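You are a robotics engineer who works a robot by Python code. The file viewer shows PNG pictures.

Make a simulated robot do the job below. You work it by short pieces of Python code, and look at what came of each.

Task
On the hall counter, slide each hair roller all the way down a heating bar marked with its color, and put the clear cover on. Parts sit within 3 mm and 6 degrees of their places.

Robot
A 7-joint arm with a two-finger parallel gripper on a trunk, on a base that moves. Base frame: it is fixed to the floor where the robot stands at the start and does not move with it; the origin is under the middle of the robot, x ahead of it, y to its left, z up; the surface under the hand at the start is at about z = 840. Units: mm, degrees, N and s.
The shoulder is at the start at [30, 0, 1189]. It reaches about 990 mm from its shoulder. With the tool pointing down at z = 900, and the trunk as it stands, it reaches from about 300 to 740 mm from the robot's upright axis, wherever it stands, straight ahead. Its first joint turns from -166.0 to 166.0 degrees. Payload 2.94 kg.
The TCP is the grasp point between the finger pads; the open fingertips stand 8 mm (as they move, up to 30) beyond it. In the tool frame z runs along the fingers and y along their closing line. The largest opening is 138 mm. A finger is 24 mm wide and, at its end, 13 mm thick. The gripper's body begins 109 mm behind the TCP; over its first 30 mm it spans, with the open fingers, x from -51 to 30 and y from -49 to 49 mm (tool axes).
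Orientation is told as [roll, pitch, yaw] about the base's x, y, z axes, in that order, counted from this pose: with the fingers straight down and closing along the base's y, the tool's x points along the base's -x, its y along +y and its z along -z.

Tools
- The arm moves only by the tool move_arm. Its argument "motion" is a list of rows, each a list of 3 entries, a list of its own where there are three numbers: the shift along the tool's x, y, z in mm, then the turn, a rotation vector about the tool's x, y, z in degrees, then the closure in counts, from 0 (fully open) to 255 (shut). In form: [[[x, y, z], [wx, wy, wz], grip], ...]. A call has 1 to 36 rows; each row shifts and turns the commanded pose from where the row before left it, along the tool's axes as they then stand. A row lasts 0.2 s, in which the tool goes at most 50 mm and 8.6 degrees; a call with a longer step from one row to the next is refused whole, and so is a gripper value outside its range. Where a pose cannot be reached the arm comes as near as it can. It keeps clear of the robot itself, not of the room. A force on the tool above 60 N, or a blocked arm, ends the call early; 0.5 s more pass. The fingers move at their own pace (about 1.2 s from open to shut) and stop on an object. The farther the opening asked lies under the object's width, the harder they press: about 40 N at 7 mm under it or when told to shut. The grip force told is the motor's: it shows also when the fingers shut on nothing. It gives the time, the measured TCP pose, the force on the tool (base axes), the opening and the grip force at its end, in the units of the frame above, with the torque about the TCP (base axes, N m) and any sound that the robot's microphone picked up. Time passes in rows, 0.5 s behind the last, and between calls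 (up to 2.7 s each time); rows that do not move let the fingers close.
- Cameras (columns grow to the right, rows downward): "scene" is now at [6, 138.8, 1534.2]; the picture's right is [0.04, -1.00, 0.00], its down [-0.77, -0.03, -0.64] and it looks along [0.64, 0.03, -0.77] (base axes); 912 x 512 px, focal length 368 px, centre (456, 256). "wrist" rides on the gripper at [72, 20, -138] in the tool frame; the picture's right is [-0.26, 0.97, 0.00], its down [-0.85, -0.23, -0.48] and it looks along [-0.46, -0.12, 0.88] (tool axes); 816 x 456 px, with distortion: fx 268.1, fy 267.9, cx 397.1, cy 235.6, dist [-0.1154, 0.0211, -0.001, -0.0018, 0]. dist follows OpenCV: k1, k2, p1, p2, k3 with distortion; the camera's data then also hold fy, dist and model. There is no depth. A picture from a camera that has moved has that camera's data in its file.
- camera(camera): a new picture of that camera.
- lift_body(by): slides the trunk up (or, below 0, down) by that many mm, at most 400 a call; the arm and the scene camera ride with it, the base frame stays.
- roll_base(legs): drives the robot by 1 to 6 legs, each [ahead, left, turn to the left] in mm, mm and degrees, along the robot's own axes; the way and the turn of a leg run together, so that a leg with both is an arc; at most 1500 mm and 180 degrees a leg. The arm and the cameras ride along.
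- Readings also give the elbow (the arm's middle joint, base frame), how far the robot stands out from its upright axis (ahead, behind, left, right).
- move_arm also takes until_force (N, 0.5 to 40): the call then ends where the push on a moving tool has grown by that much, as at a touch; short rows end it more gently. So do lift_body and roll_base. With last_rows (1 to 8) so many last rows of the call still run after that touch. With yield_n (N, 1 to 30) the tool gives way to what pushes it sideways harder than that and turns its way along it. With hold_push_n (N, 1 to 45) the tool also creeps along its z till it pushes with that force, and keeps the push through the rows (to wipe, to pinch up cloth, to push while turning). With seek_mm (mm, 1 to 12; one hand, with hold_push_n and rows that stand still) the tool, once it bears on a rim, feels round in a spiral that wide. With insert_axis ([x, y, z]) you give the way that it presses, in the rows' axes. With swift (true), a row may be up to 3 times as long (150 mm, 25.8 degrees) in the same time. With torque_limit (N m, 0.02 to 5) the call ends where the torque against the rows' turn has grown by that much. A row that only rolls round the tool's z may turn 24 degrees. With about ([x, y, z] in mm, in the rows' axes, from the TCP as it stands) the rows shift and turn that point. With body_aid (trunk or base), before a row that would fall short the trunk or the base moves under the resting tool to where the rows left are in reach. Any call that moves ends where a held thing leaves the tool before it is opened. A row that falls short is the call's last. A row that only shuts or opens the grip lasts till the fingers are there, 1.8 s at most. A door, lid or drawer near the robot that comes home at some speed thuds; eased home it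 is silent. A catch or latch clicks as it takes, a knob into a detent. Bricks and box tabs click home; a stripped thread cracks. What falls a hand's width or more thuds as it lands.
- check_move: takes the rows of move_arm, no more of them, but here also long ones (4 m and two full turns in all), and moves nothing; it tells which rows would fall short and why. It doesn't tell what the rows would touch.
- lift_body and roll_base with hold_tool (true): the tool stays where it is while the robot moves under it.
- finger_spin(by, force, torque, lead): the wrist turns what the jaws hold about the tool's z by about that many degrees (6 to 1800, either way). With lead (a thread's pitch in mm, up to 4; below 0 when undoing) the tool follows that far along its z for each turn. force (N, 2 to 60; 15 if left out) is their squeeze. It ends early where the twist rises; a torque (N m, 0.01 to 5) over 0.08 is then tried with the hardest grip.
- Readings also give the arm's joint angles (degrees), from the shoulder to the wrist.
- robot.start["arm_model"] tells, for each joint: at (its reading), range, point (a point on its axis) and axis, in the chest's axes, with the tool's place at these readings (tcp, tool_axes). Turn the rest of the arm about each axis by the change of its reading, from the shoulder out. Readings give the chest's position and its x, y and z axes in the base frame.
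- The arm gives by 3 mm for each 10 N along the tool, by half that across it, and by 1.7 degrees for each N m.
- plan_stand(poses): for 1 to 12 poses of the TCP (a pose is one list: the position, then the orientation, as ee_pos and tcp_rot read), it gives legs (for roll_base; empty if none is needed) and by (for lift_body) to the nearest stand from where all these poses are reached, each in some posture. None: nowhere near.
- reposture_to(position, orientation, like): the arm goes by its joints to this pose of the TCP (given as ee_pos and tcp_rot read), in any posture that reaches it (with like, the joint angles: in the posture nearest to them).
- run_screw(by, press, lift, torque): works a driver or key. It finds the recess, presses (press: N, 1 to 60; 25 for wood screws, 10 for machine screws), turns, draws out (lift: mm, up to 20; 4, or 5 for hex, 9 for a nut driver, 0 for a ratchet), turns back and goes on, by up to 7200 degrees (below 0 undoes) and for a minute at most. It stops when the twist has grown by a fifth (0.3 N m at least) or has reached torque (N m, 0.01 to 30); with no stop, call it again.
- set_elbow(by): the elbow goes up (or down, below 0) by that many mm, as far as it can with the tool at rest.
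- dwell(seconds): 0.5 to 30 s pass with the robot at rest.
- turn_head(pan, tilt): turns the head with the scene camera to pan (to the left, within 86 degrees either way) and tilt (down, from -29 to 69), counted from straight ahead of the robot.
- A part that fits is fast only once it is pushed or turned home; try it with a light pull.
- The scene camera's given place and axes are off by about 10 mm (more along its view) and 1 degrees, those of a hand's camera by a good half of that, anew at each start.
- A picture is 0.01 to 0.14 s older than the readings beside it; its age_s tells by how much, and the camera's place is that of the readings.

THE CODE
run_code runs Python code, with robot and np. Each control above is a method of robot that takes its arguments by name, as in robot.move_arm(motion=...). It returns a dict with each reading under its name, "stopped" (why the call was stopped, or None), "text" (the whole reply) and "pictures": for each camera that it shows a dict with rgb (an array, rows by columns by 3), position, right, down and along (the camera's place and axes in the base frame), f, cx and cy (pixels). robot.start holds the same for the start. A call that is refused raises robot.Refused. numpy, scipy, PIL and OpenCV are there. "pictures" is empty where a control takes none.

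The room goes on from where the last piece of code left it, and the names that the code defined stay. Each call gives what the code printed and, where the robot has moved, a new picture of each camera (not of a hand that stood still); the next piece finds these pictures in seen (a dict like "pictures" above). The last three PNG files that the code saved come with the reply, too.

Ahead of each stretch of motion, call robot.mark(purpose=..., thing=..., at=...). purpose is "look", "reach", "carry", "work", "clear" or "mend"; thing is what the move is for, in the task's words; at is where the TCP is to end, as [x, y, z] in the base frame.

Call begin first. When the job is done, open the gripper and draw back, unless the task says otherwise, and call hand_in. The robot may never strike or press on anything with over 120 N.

Request:
begin()

```text
The code runs in /workdir/runs/start0.
clock: 0.0
ee_pos: [422.2, 90.6, 1117.0]
tcp_rot: [-0.1, 0.0, 0.0]
wrist_force: [-0.5, 0.4, -0.1]
moment: [-0.01, 0.0, -0.01]
grip_width: 138.0
grasp_force: 0.0
joint angles: [-13.4, 8.3, -0.5, 112.8, 0.1, 58.8, 12.8]
elbow: [114.6, 20.2, 1544.6]
trunk travel left (down, up): [-410.0, 44.0]
robot x, y, heading: [-2.5, -0.7, -0.0]
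stands out: [474.0, 283.0, 283.0, 283.0]
chest position: [-0.8, -0.4, 1188.6]
chest axes: [[1.0, 0.0, 0.0], [0.0, 1.0, 0.0], [0.0, 0.0, 1.0]]
head pan, tilt: [2.5, 50.5]
at 0 s; pictures: scene, wrist
```

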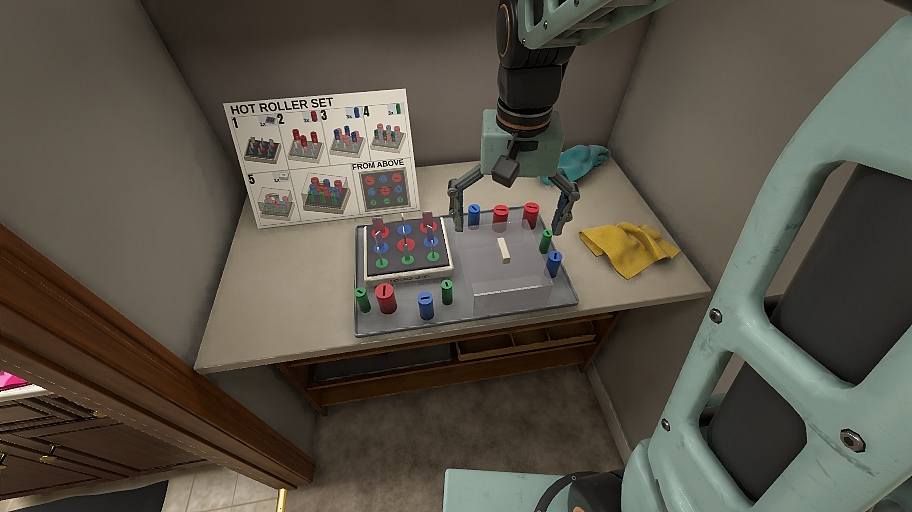

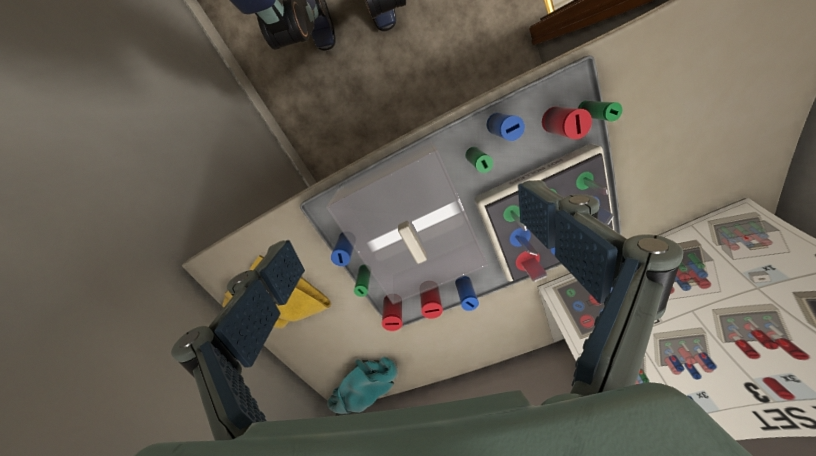

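```python
from PIL import Image
import cv2, json
S=robot.start
print(S.keys())
for k,v in S['pictures'].items():
    print(k,{a:(b if a!='rgb' else b.shape) for a,b in v.items()})
print(S['arm_model'])
def crop(p,box,s,name):
    im=Image.fromarray(p['rgb']).crop(box); im=im.resize((im.width*s,im.height*s),Image.LANCZOS); im.save(name)
crop(S['pictures']['scene'],(215,80,435,235),6,'a.png')
crop(S['pictures']['scene'],(340,190,590,345),6,'b.png')
crop(S['pictures']['wrist'],(290,40,650,350),4,'c.png')
```

```text
dict_keys(['stopped', 'text', 'clock', 'ee_pos', 'tcp_rot', 'wrist_force', 'moment', 'grip_width', 'grasp_force', 'joint angles', 'elbow', 'trunk travel left (down, up)', 'robot x, y, heading', 'stands out', 'chest position', 'chest axes', 'head pan, tilt', 'pictures', 'arm_model'])
scene {'position': array([   6. ,  138.8, 1534.2]), 'right': array([ 0.044, -0.999,  0.   ]), 'down': array([-0.7712, -0.034 , -0.6356]), 'along': array([ 0.635,  0.028, -0.772]), 'f': 368.2, 'cx': 456.0, 'cy': 256.0, 'age_s': 0.048, 'rgb': (512, 912, 3)}
wrist {'position': array([ 350.9,  109.9, 1254.6]), 'right': array([2.618e-01, 9.651e-01, 9.000e-04]), 'down': array([ 0.8491, -0.2308,  0.4752]), 'along': array([ 0.4588, -0.1236, -0.8799]), 'f': 268.1, 'cx': 397.1, 'cy': 235.6, 'fy': 267.9, 'dist': array([-0.1154,  0.0211, -0.001 , -0.0018,  0.    ]), 'model': 'radial', 'age_s': 0.028, 'rgb': (456, 816, 3)}
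{'at': [-13.37, 8.33, -0.5, 112.84, 0.09, 58.84, 12.82], 'range': [[-164.0, 164.0], [-84.0, 118.0], [-147.0, 147.0], [2.0, 147.0], [-164.0, 164.0], [-115.0, 115.0], [-172.0, 172.0]], 'point': [[30.0, 0.0, -140.0], [30.0, 0.0, 0.0], [45.2, 3.6, 106.9], [113.7, 19.6, 351.2], [224.4, 44.9, 322.6], [423.0, 90.1, 199.4], [423.0, 90.1, 129.4]], 'axis': [[0.0, 0.0, -1.0], [-0.2313, 0.9729, 0.0], [0.1409, 0.0335, 0.9895], [-0.2228, 0.9749, -0.0013], [0.8343, 0.19, -0.5175], [-0.222, 0.975, 0.0001], [0.0, 0.0001, -1.0]], 'slides': [False, False, False, False, False, False, False], 'tcp': [423.0, 90.1, -72.6], 'tool_axes': [[-1.0, -0.0001, 0.0], [-0.0001, 1.0, 0.0001], [0.0, 0.0001, -1.0]]}
at 0 s; pictures: a.png, b.png, c.png
```

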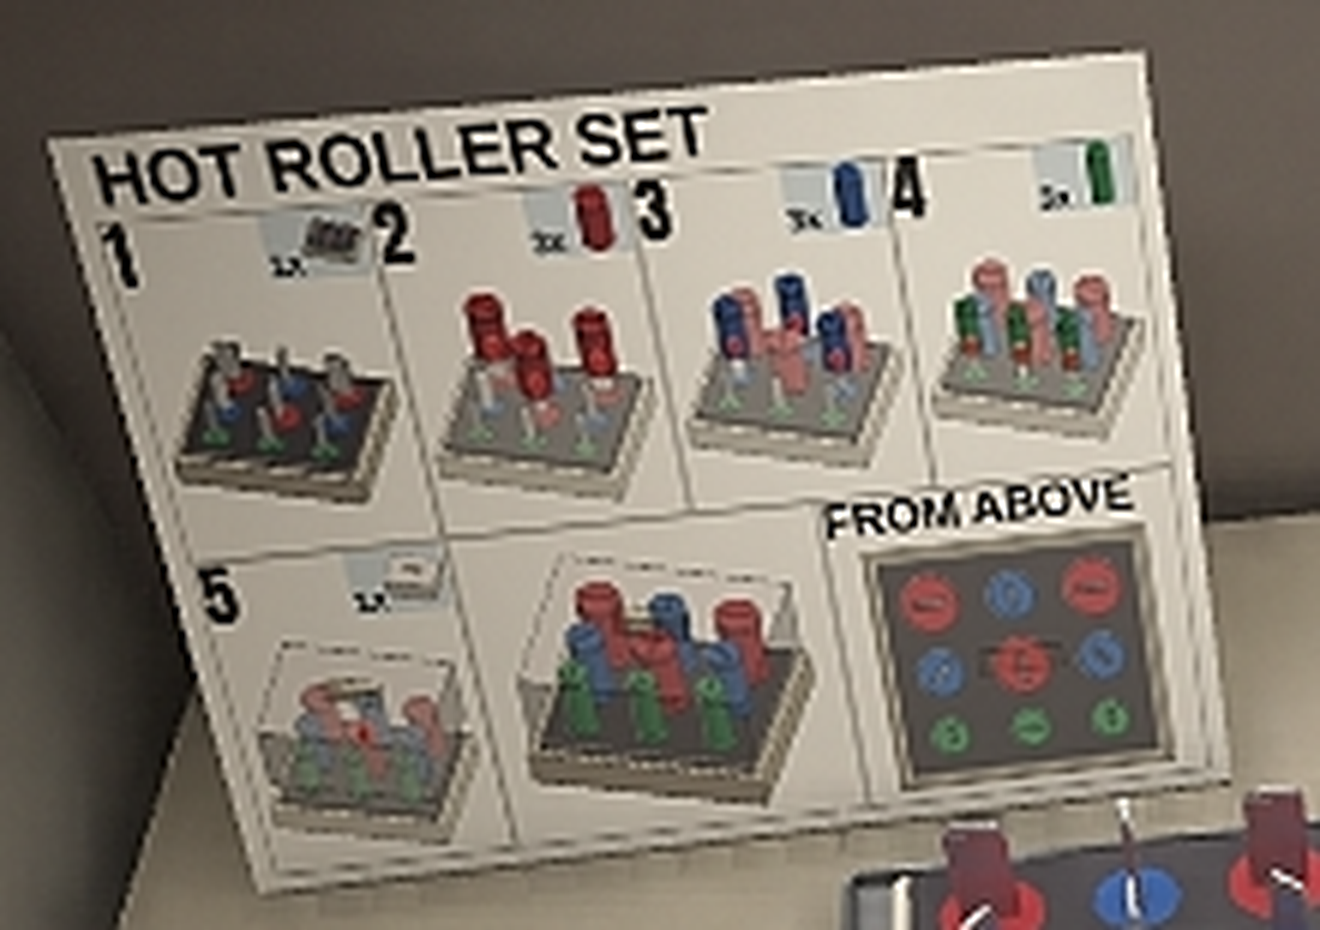

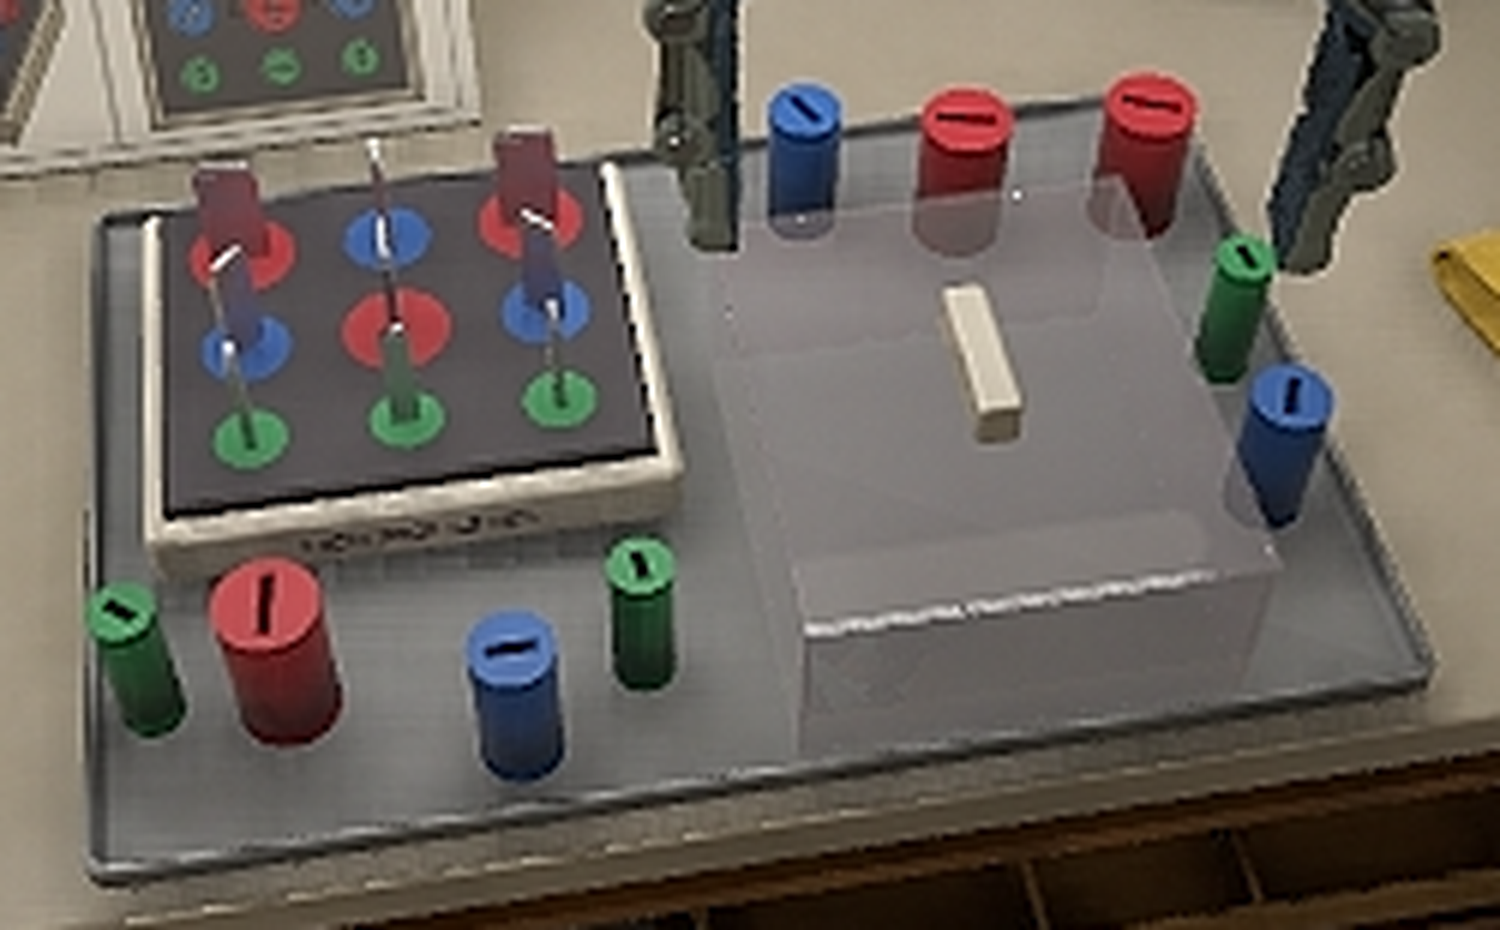

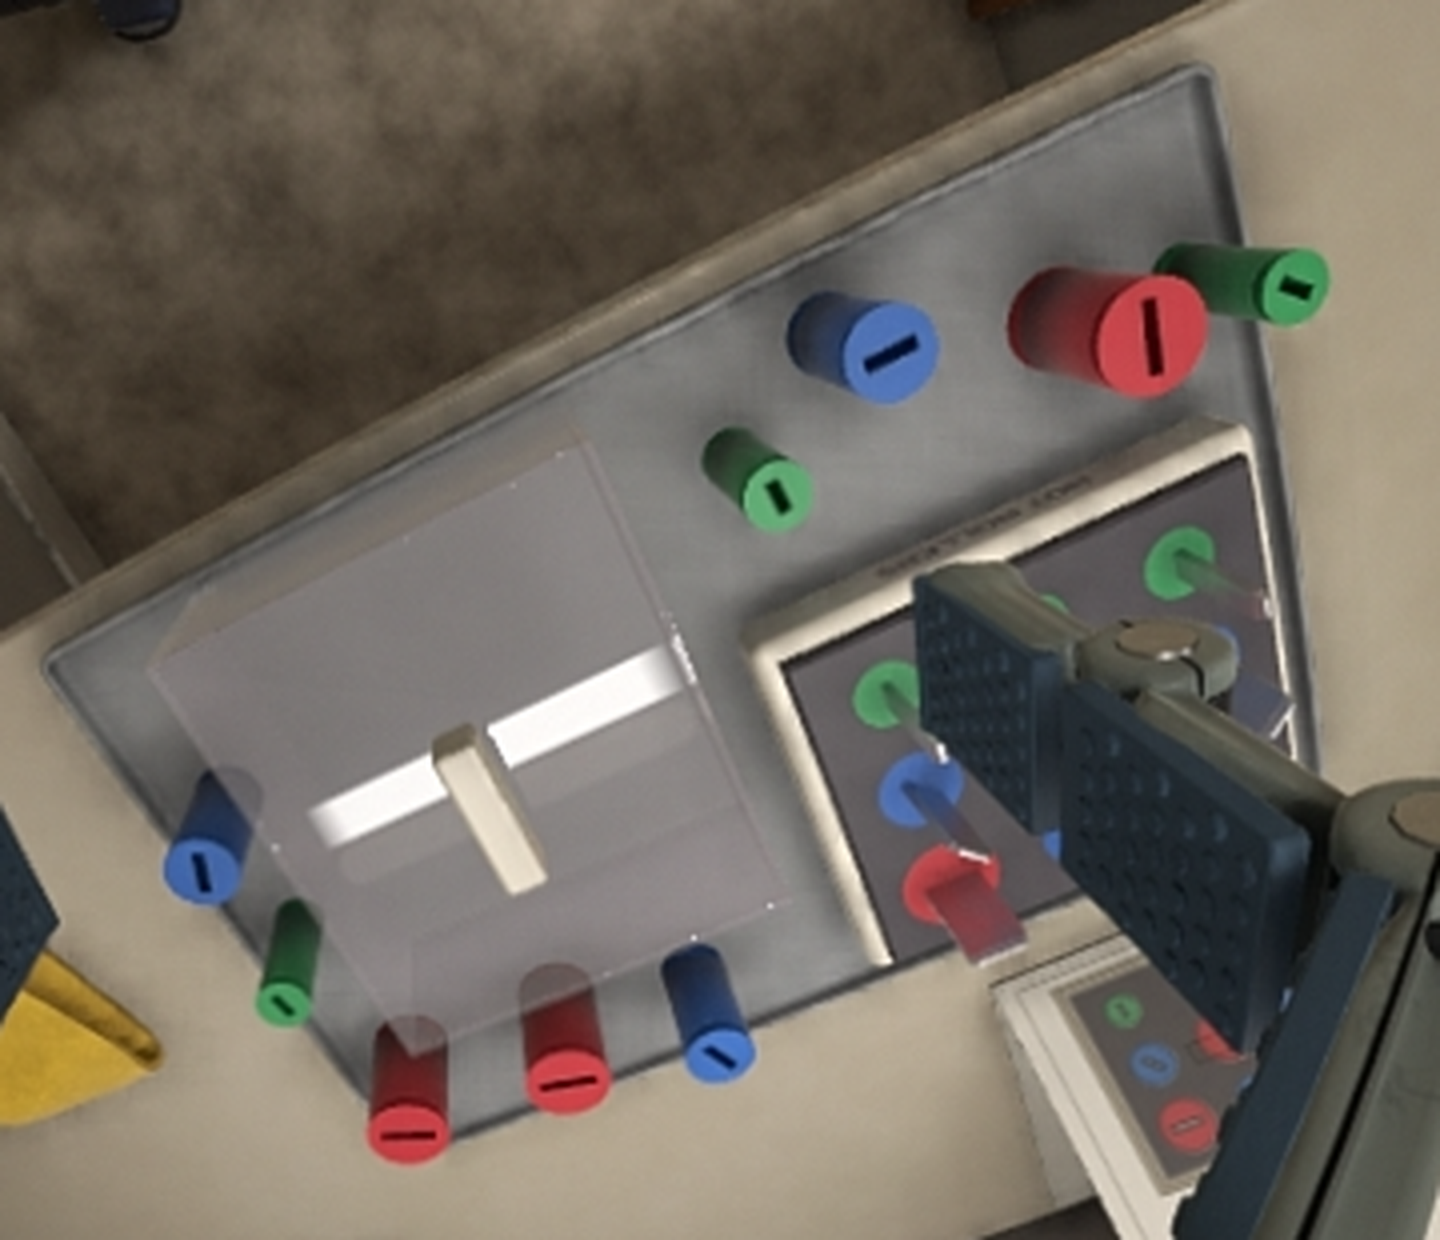

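```python
from scipy.spatial.transform import Rotation as Rot
from scipy.optimize import least_squares
np.set_printoptions(precision=2,suppress=True,linewidth=160)
def camR(p):
    R=np.array([p['right'],p['down'],p['along']]).T
    u,s,vt=np.linalg.svd(R); return u@vt
def Kof(p): return np.array([[p['f'],0,p['cx']],[0,p.get('fy',p['f']),p['cy']],[0,0,1.]])
def Dof(p): return np.array(p.get('dist',np.zeros(5)),float)
def ray(p,uv):
    x=cv2.undistortPointsIter(np.array(uv,float).reshape(-1,1,2),Kof(p),Dof(p),None,None,(3,100,1e-10)).reshape(-1,2)
    d=np.c_[x,np.ones(len(x))]@camR(p).T
    return d/np.linalg.norm(d,axis=1,keepdims=True)
def onz(p,uv,z):
    d=ray(p,uv); o=np.array(p['position']); return o+d*((z-o[2])/d[:,2:3])
def proj(p,P):
    P=np.array(P,float).reshape(-1,3); c=(P-p['position'])@camR(p)
    x=c[:,0]/c[:,2]; y=c[:,1]/c[:,2]; k1,k2,p1,p2,k3=Dof(p); r2=x*x+y*y
    g=1+k1*r2+k2*r2*r2+k3*r2**3
    xd=x*g+2*p1*x*y+p2*(r2+2*x*x); yd=y*g+p1*(r2+2*y*y)+2*p2*x*y
    return np.c_[xd*p['f']+p['cx'],yd*p.get('fy',p['f'])+p['cy']]
def tri(obs):
    A=np.zeros((3,3));b=np.zeros(3)
    for p,uv in obs:
        d=ray(p,uv)[0];M=np.eye(3)-np.outer(d,d);A+=M;b+=M@p['position']
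    X=np.linalg.solve(A,b); return X,[ (proj(p,X)[0]-uv).round(1) for p,uv in obs]
s0=S['pictures']['scene'];w0=S['pictures']['wrist']
fb=lambda x,y:np.array([340+x/6-.5,190+y/6-.5]); fc=lambda x,y:np.array([290+x/4-.5,40+y/4-.5])
pts={'G1':((120,609),(1296,288)),'R1':((266,603),(1153,337)),'B1':((511,648),(891,354)),'G2':((640,564),(777,497)),
'B2':((803,108),(720,1056)),'R2':((966,119),(568,1081)),'R3':((1151,103),(409,1135)),'G3':((1245,257),(284,1005)),'B3':((1292,396),(202,872)),
'g_l':((251,437),(1179,563)),'g_r':((559,399),(888,694)),'b_r':((546,311),(920,790)),'r_r':((531,220),(951,884)),
'deckFL':((165,520),(1246,456)),'deckFR':((658,452),(781,662)),'trayFL':((92,873),(1210,66)),'trayFR':((1432,672),(46,660)),
'covFR':((1282,566),(150,665)),'covFL':((806,636),(585,440)),'covBR':((1120,175),(413,1056)),'hanB':((961,287),(530,888)),'hanF':((1000,408),(458,756)),
'tip_gl':((229,348),(1267,606)),'tip_gr':((552,307),(940,752)),'tip_br':((536,217),(975,856)),'tip_rr':((523,131),(1000,955)),'tip_bl':((226,258),(1282,720))}
for k,(a,b) in pts.items():
    print(k,*tri([(s0,fb(*a)),(w0,fc(*b))]))
```

```text
G1 [420.94 357.63 920.07] [array([-2.7, -3.9]), array([-7., -4.])]
R1 [426.   310.02 919.42] [array([-3.1, -3.9]), array([-7.5, -3.9])]
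B1 [415.37 228.66 911.64] [array([-4.2, -3.4]), array([-8.6, -2.8])]
G2 [451.96 187.94 910.16] [array([-4.3, -3. ]), array([-8.2, -2.3])]
B2 [ 576.04  131.47 1014.98] [array([-1.7, -4.3]), array([-5. , -6.6])]
R2 [642.44  73.78 947.13] [array([-4.5, -3. ]), array([-7.7, -3. ])]
R3 [1043.16  -98.19  577.76] [array([-0.5,  0.6]), array([-0.4,  0.8])]
G3 [720.21 -80.49 778.28] [array([-1.5,  1.2]), array([-1.5,  1.8])]
B3 [595.48 -74.86 826.59] [array([-2.5,  1.5]), array([-2.7,  2.5])]
g_l [506.92 329.54 907.81] [array([-2.2, -3.9]), array([-5.7, -4.5])]
g_r [530.92 221.03 906.39] [array([-3.2, -3.9]), array([-6.8, -4.2])]
b_r [563.86 226.72 919.68] [array([-2.5, -4.2]), array([-6. , -5.1])]
r_r [595.94 232.48 935.49] [array([-1.7, -4.2]), array([-4.7, -5.6])]
deckFL [476.75 357.98 898.06] [array([-2.7, -4.5]), array([-6.9, -5. ])]
deckFR [515.06 185.45 895.24] [array([-4.1, -3.5]), array([-7.7, -3.2])]
trayFL [355.58 368.54 857.6 ] [array([-3.9, -4.1]), array([-8.3, -3.2])]
trayFR [ 484.84 -120.83  791.64] [array([-3.5,  1.7]), array([-3.7,  3. ])]
covFR [473.18 -42.58 876.66] [array([-4.2,  1.6]), array([-5.2,  3.4])]
covFL [421.34 130.81 910.19] [array([-4.9, -1.7]), array([-8.3, -0.3])]
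covBR [814.63 -33.1  736.21] [array([-2.3,  1.1]), array([-2.3,  1.9])]
hanB [578.54  75.69 914.37] [array([-5. , -1.2]), array([-7.7, -0. ])]
hanF [521.32  62.77 909.37] [array([-5.2, -0.5]), array([-7.7,  1.3])]
tip_gl [504.37 327.29 959.28] [array([-1.7, -3.7]), array([-5.3, -4.8])]
tip_gr [524.36 218.13 963.92] [array([-2.4, -3.8]), array([-6.1, -4.8])]
tip_br [555.84 224.29 976.79] [array([-1.7, -3.9]), array([-5. , -5.5])]
tip_rr [589.89 229.94 985.79] [array([-0.9, -3.8]), array([-3.6, -5.7])]
tip_bl [542.7  333.64 964.08] [array([-1.2, -3.7]), array([-4.5, -5.1])]
at 0 s; pictures: none, as the robot has not moved
```

```python
R0=np.diag([-1.,1,-1])
def toolR(rpy): return Rot.from_euler('xyz',rpy,degrees=True).as_matrix()@R0
def adj(p,d):
    q=dict(p);R=camR(p);R2=R@Rot.from_rotvec(np.radians(d[3:6])).as_matrix()
    q['position']=p['position']+R@d[:3];q['right'],q['down'],q['along']=R2.T;return q
grp={k:'top' for k in ['G1','R1','B1','G2','B2','R2','R3','G3','B3']}
grp.update({k:'deck' for k in ['g_l','g_r','b_r','r_r','deckFL','deckFR']});grp.update(trayFL='tray',trayFR='tray',covFR='cov',covFL='cov',covBR='cov',hanB='han',hanF='han')
grp.update({k:'tip' for k in pts if k.startswith('tip')})
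gs=['top','deck','tray','cov','han','tip'];ks=list(pts)
def res(x):
    s=adj(s0,x[:6]);w=adj(w0,x[6:12]);z=dict(zip(gs,x[12:18]));P=dict(zip(ks,x[18:].reshape(-1,2)))
    r=[x[:6]/[7,7,10,.7,.7,.7],x[6:12]/[4,4,6,.4,.4,.4],[(z['tray']-848)/3]]
    for k in ks:
        X=[*P[k],z[grp[k]]];r+= [(proj(s,X)[0]-fb(*pts[k][0]))/.5,(proj(w,X)[0]-fc(*pts[k][1]))/.5]
    for a,b in [('tip_gl','g_l'),('tip_gr','g_r'),('tip_br','b_r'),('tip_rr','r_r')]: r.append((P[a]-P[b])/.1)
    return np.concatenate(r)
x0=np.r_[np.zeros(12),910,870,848,920,935,930,np.concatenate([onz(w0,fc(*pts[k][1]),900)[0,:2] for k in ks])]
o=least_squares(res,x0,loss='soft_l1');x=o.x
print(x[:6],x[6:12],dict(zip(gs,x[12:18].round(1))),o.cost)
for k,p in zip(ks,x[18:].reshape(-1,2)):print(k,p)
print(o.fun[13:13+4*len(ks)].reshape(-1,4)*.5)
sA=adj(s0,x[:6]);wA=adj(w0,x[6:12]);zz=dict(zip(gs,x[12:18]))
def ortho(p,z,xr,yr,s):
    xs=np.arange(xr[1],xr[0],-1/s);ys=np.arange(yr[1],yr[0],-1/s)
    X,Y=np.meshgrid(xs,ys,indexing='ij');uv=proj(p,np.c_[X.ravel(),Y.ravel(),np.full(X.size,z)]).astype(np.float32)
    return cv2.remap(p['rgb'],uv[:,0].reshape(X.shape),uv[:,1].reshape(X.shape),cv2.INTER_CUBIC)
Image.fromarray(ortho(wA,zz['top'],(360,720),(-100,400),3)).save('a.png')
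Image.fromarray(ortho(sA,zz['top'],(360,720),(-100,400),3)).save('b.png')
```

```text
[-8.22  3.85  2.92  0.83 -0.44 -0.05] [-1.6   1.54 -0.93  0.23 -0.83 -0.24] {'top': np.float64(904.8), 'deck': np.float64(882.0), 'tray': np.float64(848.0), 'cov': np.float64(918.1), 'han': np.float64(936.9), 'tip': np.float64(932.9)} 13.060025993048733
G1 [429.3  370.59]
R1 [434.44 321.14]
B1 [420.49 234.73]
G2 [457.18 192.86]
B2 [693.95 140.59]
R2 [690.35  73.21]
R3 [704.3   -3.94]
G3 [616.87 -33.7 ]
B3 [545.57 -43.04]
g_l [524.89 346.37]
g_r [550.36 230.97]
b_r [596.68 241.43]
r_r [646.31 251.67]
deckFL [489.08 371.31]
deckFR [526.48 191.66]
trayFL [359.94 377.88]
trayFR [462.98 -93.94]
covFR [455.55 -24.86]
covFL [420.66 134.09]
covBR [646.52  14.81]
hanB [564.43  81.81]
hanF [506.87  70.16]
tip_gl [524.88 346.37]
tip_gr [550.36 230.97]
tip_br [596.68 241.44]
tip_rr [646.3  251.66]
tip_bl [570.22 356.19]
[[-0.01  0.25  0.02  0.12]
 [-0.11  0.11 -0.05  0.07]
 [ 0.   -0.14 -0.02 -0.07]
 [ 0.27  0.    0.15 -0.03]
 [ 0.23  0.12  0.17  0.05]
 [ 0.11  0.07  0.09  0.03]
 [-0.   -0.13 -0.02 -0.08]
 [ 0.14 -0.3   0.06 -0.2 ]
 [ 0.07 -0.25  0.01 -0.15]
 [-0.05  0.45  0.02 -0.01]
 [ 0.21 -0.01  0.04 -0.05]
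 [-0.23 -0.26  0.26 -0.05]
 [ 0.05  0.03 -0.35 -0.23]
 [ 0.19 -1.26  0.05 -0.32]
 [ 0.09 -0.19  0.03 -0.11]
 [-0.57 -0.28 -0.35 -0.08]
 [-0.35 -0.   -0.26  0.07]
 [-0.48  0.43 -0.2   0.28]
 [ 0.61 -0.01  0.26 -0.06]
 [ 0.08 -0.16  0.04 -0.11]
 [-0.07  0.   -0.04  0.01]
 [-0.27 -0.   -0.16  0.03]
 [-0.14  0.43 -0.03  0.5 ]
 [ 0.15  0.37  0.23  0.18]
 [ 0.12  0.3  -0.31  0.06]
 [ 0.03 -0.34  0.32  0.06]
 [-0.19  0.2  -0.09  0.11]]
at 0 s; pictures: a.png, b.png
```

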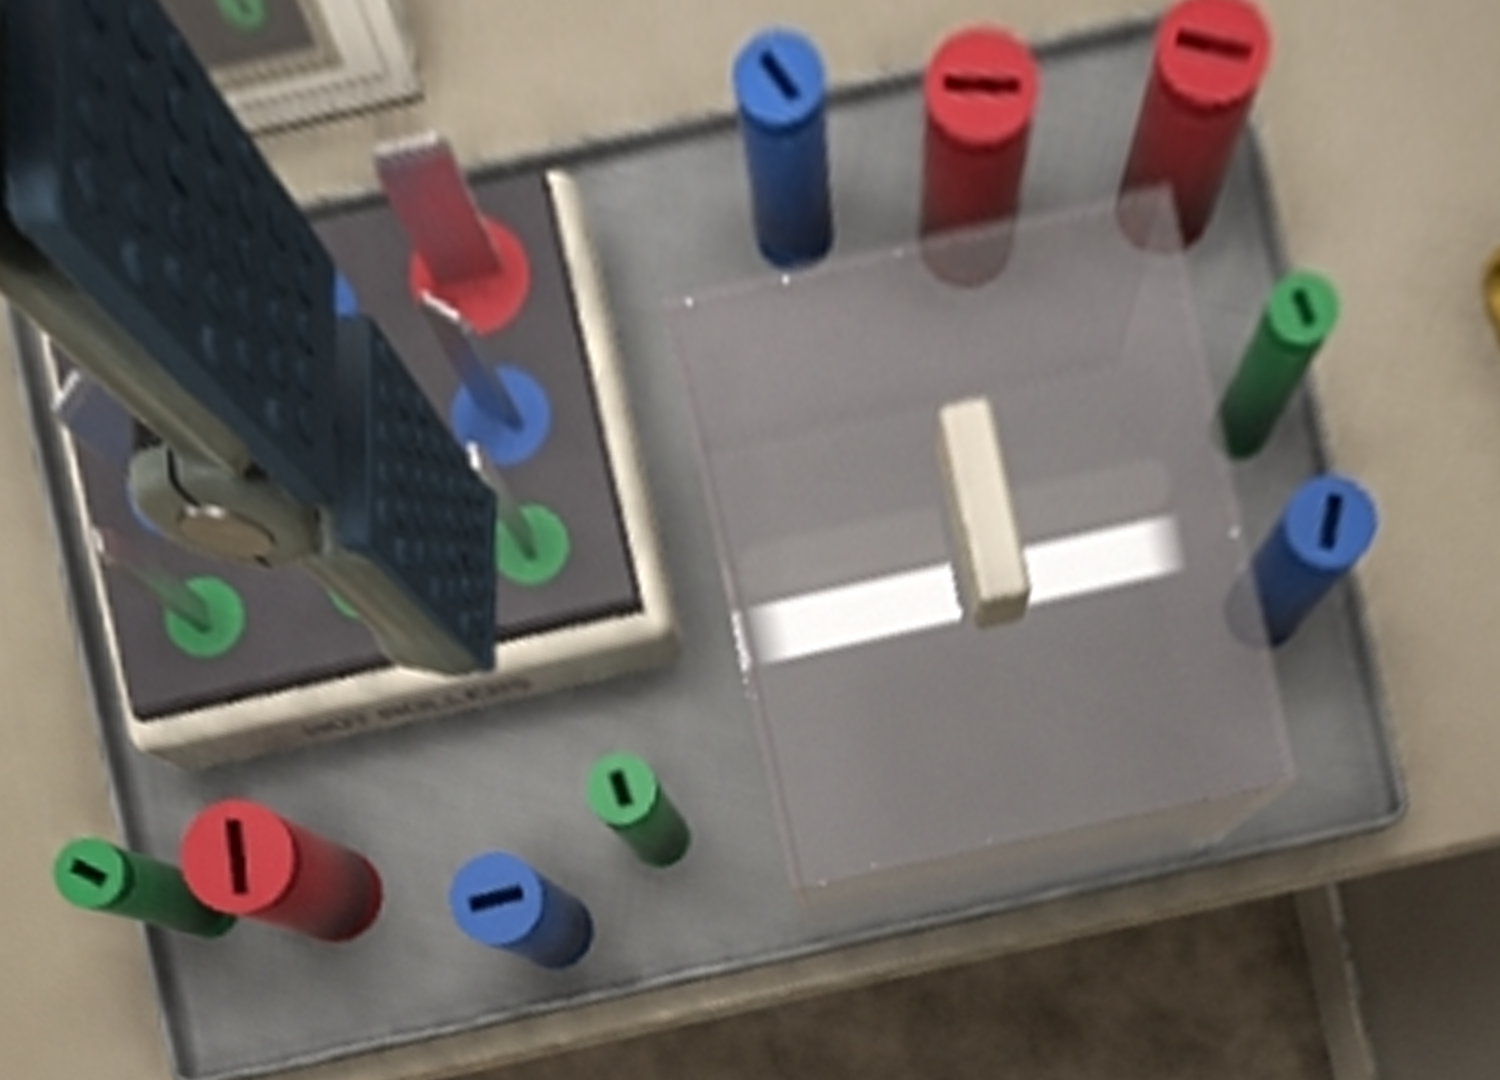

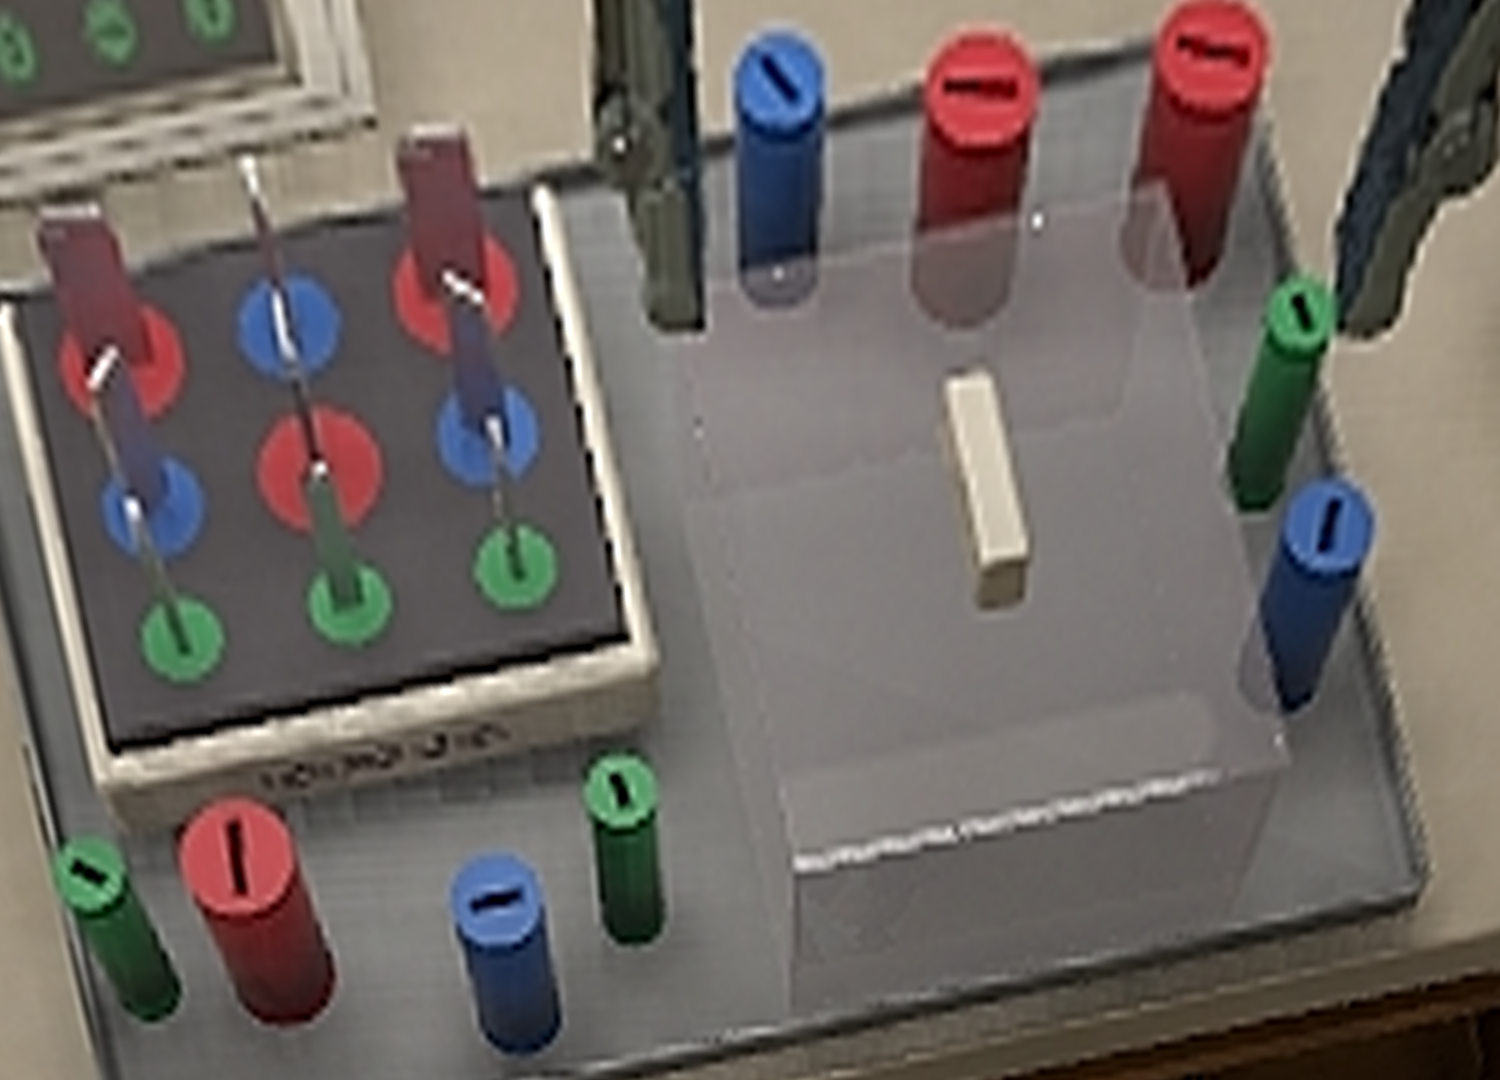

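```python
from scipy.spatial.transform import Slerp
ST={'last':S,'grip':0}
VIEWS=[]
def pose(r=None):
    r=r or ST['last']; return np.array(r['ee_pos'],float),toolR(r['tcp_rot'])
def addview(r,p,name):
    VIEWS.append(dict(name=name,p=p,pos=pose(r)[0],R=pose(r)[1],w=r['grip_width'])); return len(VIEWS)-1
addview(S,w0,'start')
def mkrows(way,Rt,grip=None,v=40,w=7.5,rr=30,rot_span=(0,1),grip_at=0,nmin=2,ease=True):
    p0,Ra=pose(); W=[p0]+[np.array(q,float) for q in way]
    path=[W[0]]
    for i in range(1,len(W)-1):
        a,b,c=W[i-1:i+2];la=np.linalg.norm(b-a);lc=np.linalg.norm(c-b)
        A=b+(a-b)/la*min(rr,la/2);C=b+(c-b)/lc*min(rr,lc/2)
        for t in np.linspace(0,1,12):path.append((1-t)**2*A+2*t*(1-t)*b+t*t*C)
    path.append(W[-1]);path=np.array(path)
    s=np.r_[0,np.cumsum(np.linalg.norm(np.diff(path,axis=0),axis=1))];L=s[-1]
    if Rt is None:Rt=Ra
    rv=Rot.from_matrix(Ra.T@Rt).as_rotvec();ang=np.degrees(np.linalg.norm(rv))
    for n in range(nmin,37):
        k=np.arange(n)+.5; vel=np.minimum(1,np.minimum(k+.3,n-k+.1)/2.2) if ease else np.ones(n)
        u=np.r_[0,np.cumsum(vel)]/vel.sum()
        ur=np.clip((u-rot_span[0])/(rot_span[1]-rot_span[0]),0,1)
        if np.diff(u).max()*L<=v and np.diff(ur).max()*ang<=w:break
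    P=np.array([np.interp(u*L,s,path[:,j]) for j in range(3)]).T
    Rs=[Ra@Rot.from_rotvec(rv*t).as_matrix() for t in ur]
    rows=[]
    for i in range(n):
        g=ST['grip'] if grip is None or u[i]<grip_at else grip
        rows.append([(Rs[i].T@(P[i+1]-P[i])).tolist(),np.degrees(Rot.from_matrix(Rs[i].T@Rs[i+1]).as_rotvec()).tolist(),int(g)])
    return rows
def show(r):
    print('t',r['clock'],'pos',r['ee_pos'],'rot',r['tcp_rot'],'F',r['wrist_force'],'M',r['moment'],'w',r['grip_width'],'gf',r['grasp_force'],'stop',r['stopped'])
    for l in r['text'].split('\n'):
        if not l.split(':')[0] in S: print('   |',l)
def run(rows,name='',**k):
    r=robot.move_arm(motion=rows,**k);ST['last']=r;ST['grip']=rows[-1][2];show(r)
    p=r['pictures'].get('wrist') or robot.camera(camera='wrist')['pictures']['wrist']
    print('view',addview(r,p,name));return r
def yawR(a):return toolR([0,0,a])
Z=lambda g:[[0,0,0],[0,0,0],int(g)]
print(robot.check_move(motion=mkrows([[704,-4,1010],[704,-4,905]],yawR(-9)))['text'])
print(robot.check_move(motion=mkrows([[620,367,1020],[620,367,940]],yawR(12)))['text'])
print(robot.check_move(motion=mkrows([[420,235,1020],[420,235,905]],yawR(50)))['text'])
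r=robot.camera(camera='wrist');print(r['text'],r['pictures']['wrist']['position'],r['ee_pos'] if 'ee_pos' in r else None)
```

```text
every row is in reach
every row is in reach
every row is in reach
taken [ 350.9  109.9 1254.6] None
at 0 s; pictures: scene, wrist
```

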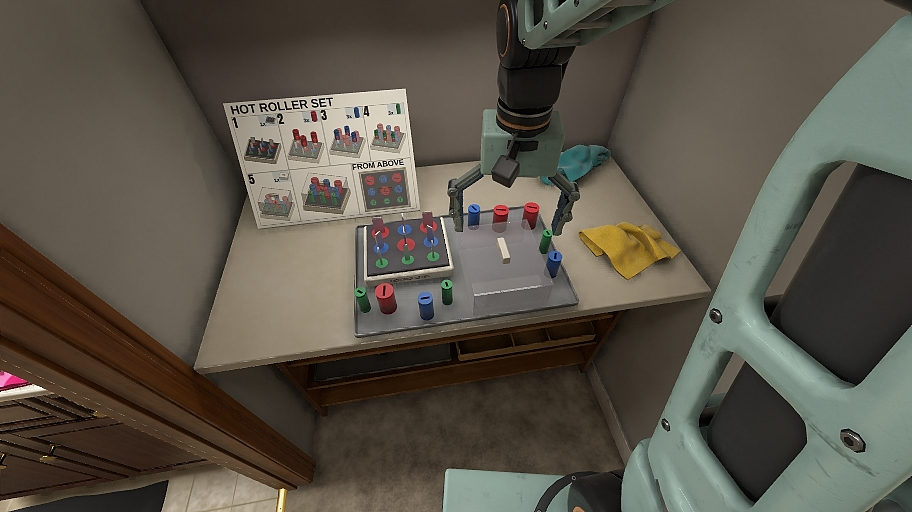

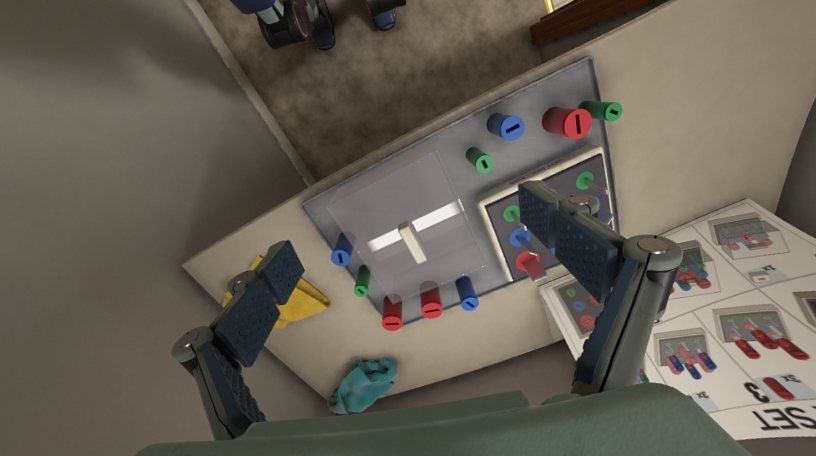

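```python
print(onz(sA,[[258,228],[420,211]],845))
robot.mark(purpose='reach',thing='red hair roller',at=[690,73,912])
r=run(mkrows([[600,79,1040]],yawR(1),grip=150),'wayR2')
```

```text
[[656.58 701.67 845.  ]
 [740.   285.3  845.  ]]
t 1.9 pos [601.3, 79.6, 1039.1] rot [0.0, -0.1, 1.1] F [0.2, 1.2, 0.7] M [-0.02, 0.0, -0.01] w 57.3 gf 0.1 stop None
   | joints allow a turn about the tool's z of: [200.0, -210.0]
view 1
at 2 s; pictures: scene, wrist
```

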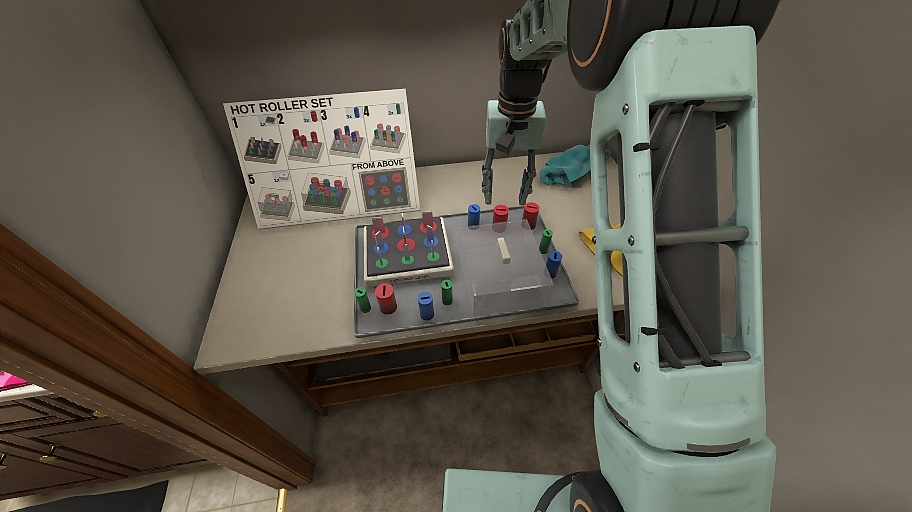

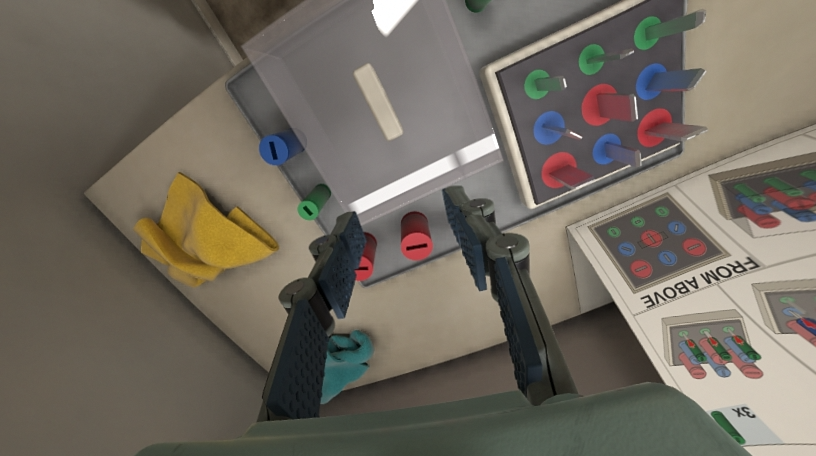

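```python
w1=VIEWS[1]['p']
crop(w1,(470,0,720,220),6,'a.png');crop(w1,(570,170,760,320),7,'b.png');crop(w1,(240,110,540,300),5,'c.png')
print({k:v for k,v in w1.items() if k!='rgb'})
for V in VIEWS: print(V['R'].T@(V['p']['position']-V['pos']),(V['R'].T@camR(V['p'])).T.ravel()*100)
```

```text
{'position': array([ 527.3,   96.9, 1175.9]), 'right': array([ 0.24,  0.97, -0.  ]), 'down': array([ 0.85, -0.21,  0.48]), 'along': array([ 0.46, -0.12, -0.88]), 'f': 268.1, 'cx': 397.1, 'cy': 235.6, 'fy': 267.9, 'dist': array([-0.12,  0.02, -0.  , -0.  ,  0.  ]), 'model': 'radial', 'age_s': 0.033}
[  71.3    19.06 -137.63] [-26.18  96.51  -0.26 -84.91 -23.16 -47.48 -45.88 -12.21  88.01]
[  73.42   18.72 -136.93] [-26.08  96.54   0.11 -84.94 -22.89 -47.54 -45.87 -12.5   87.97]
at 2 s; pictures: a.png, b.png, c.png
```

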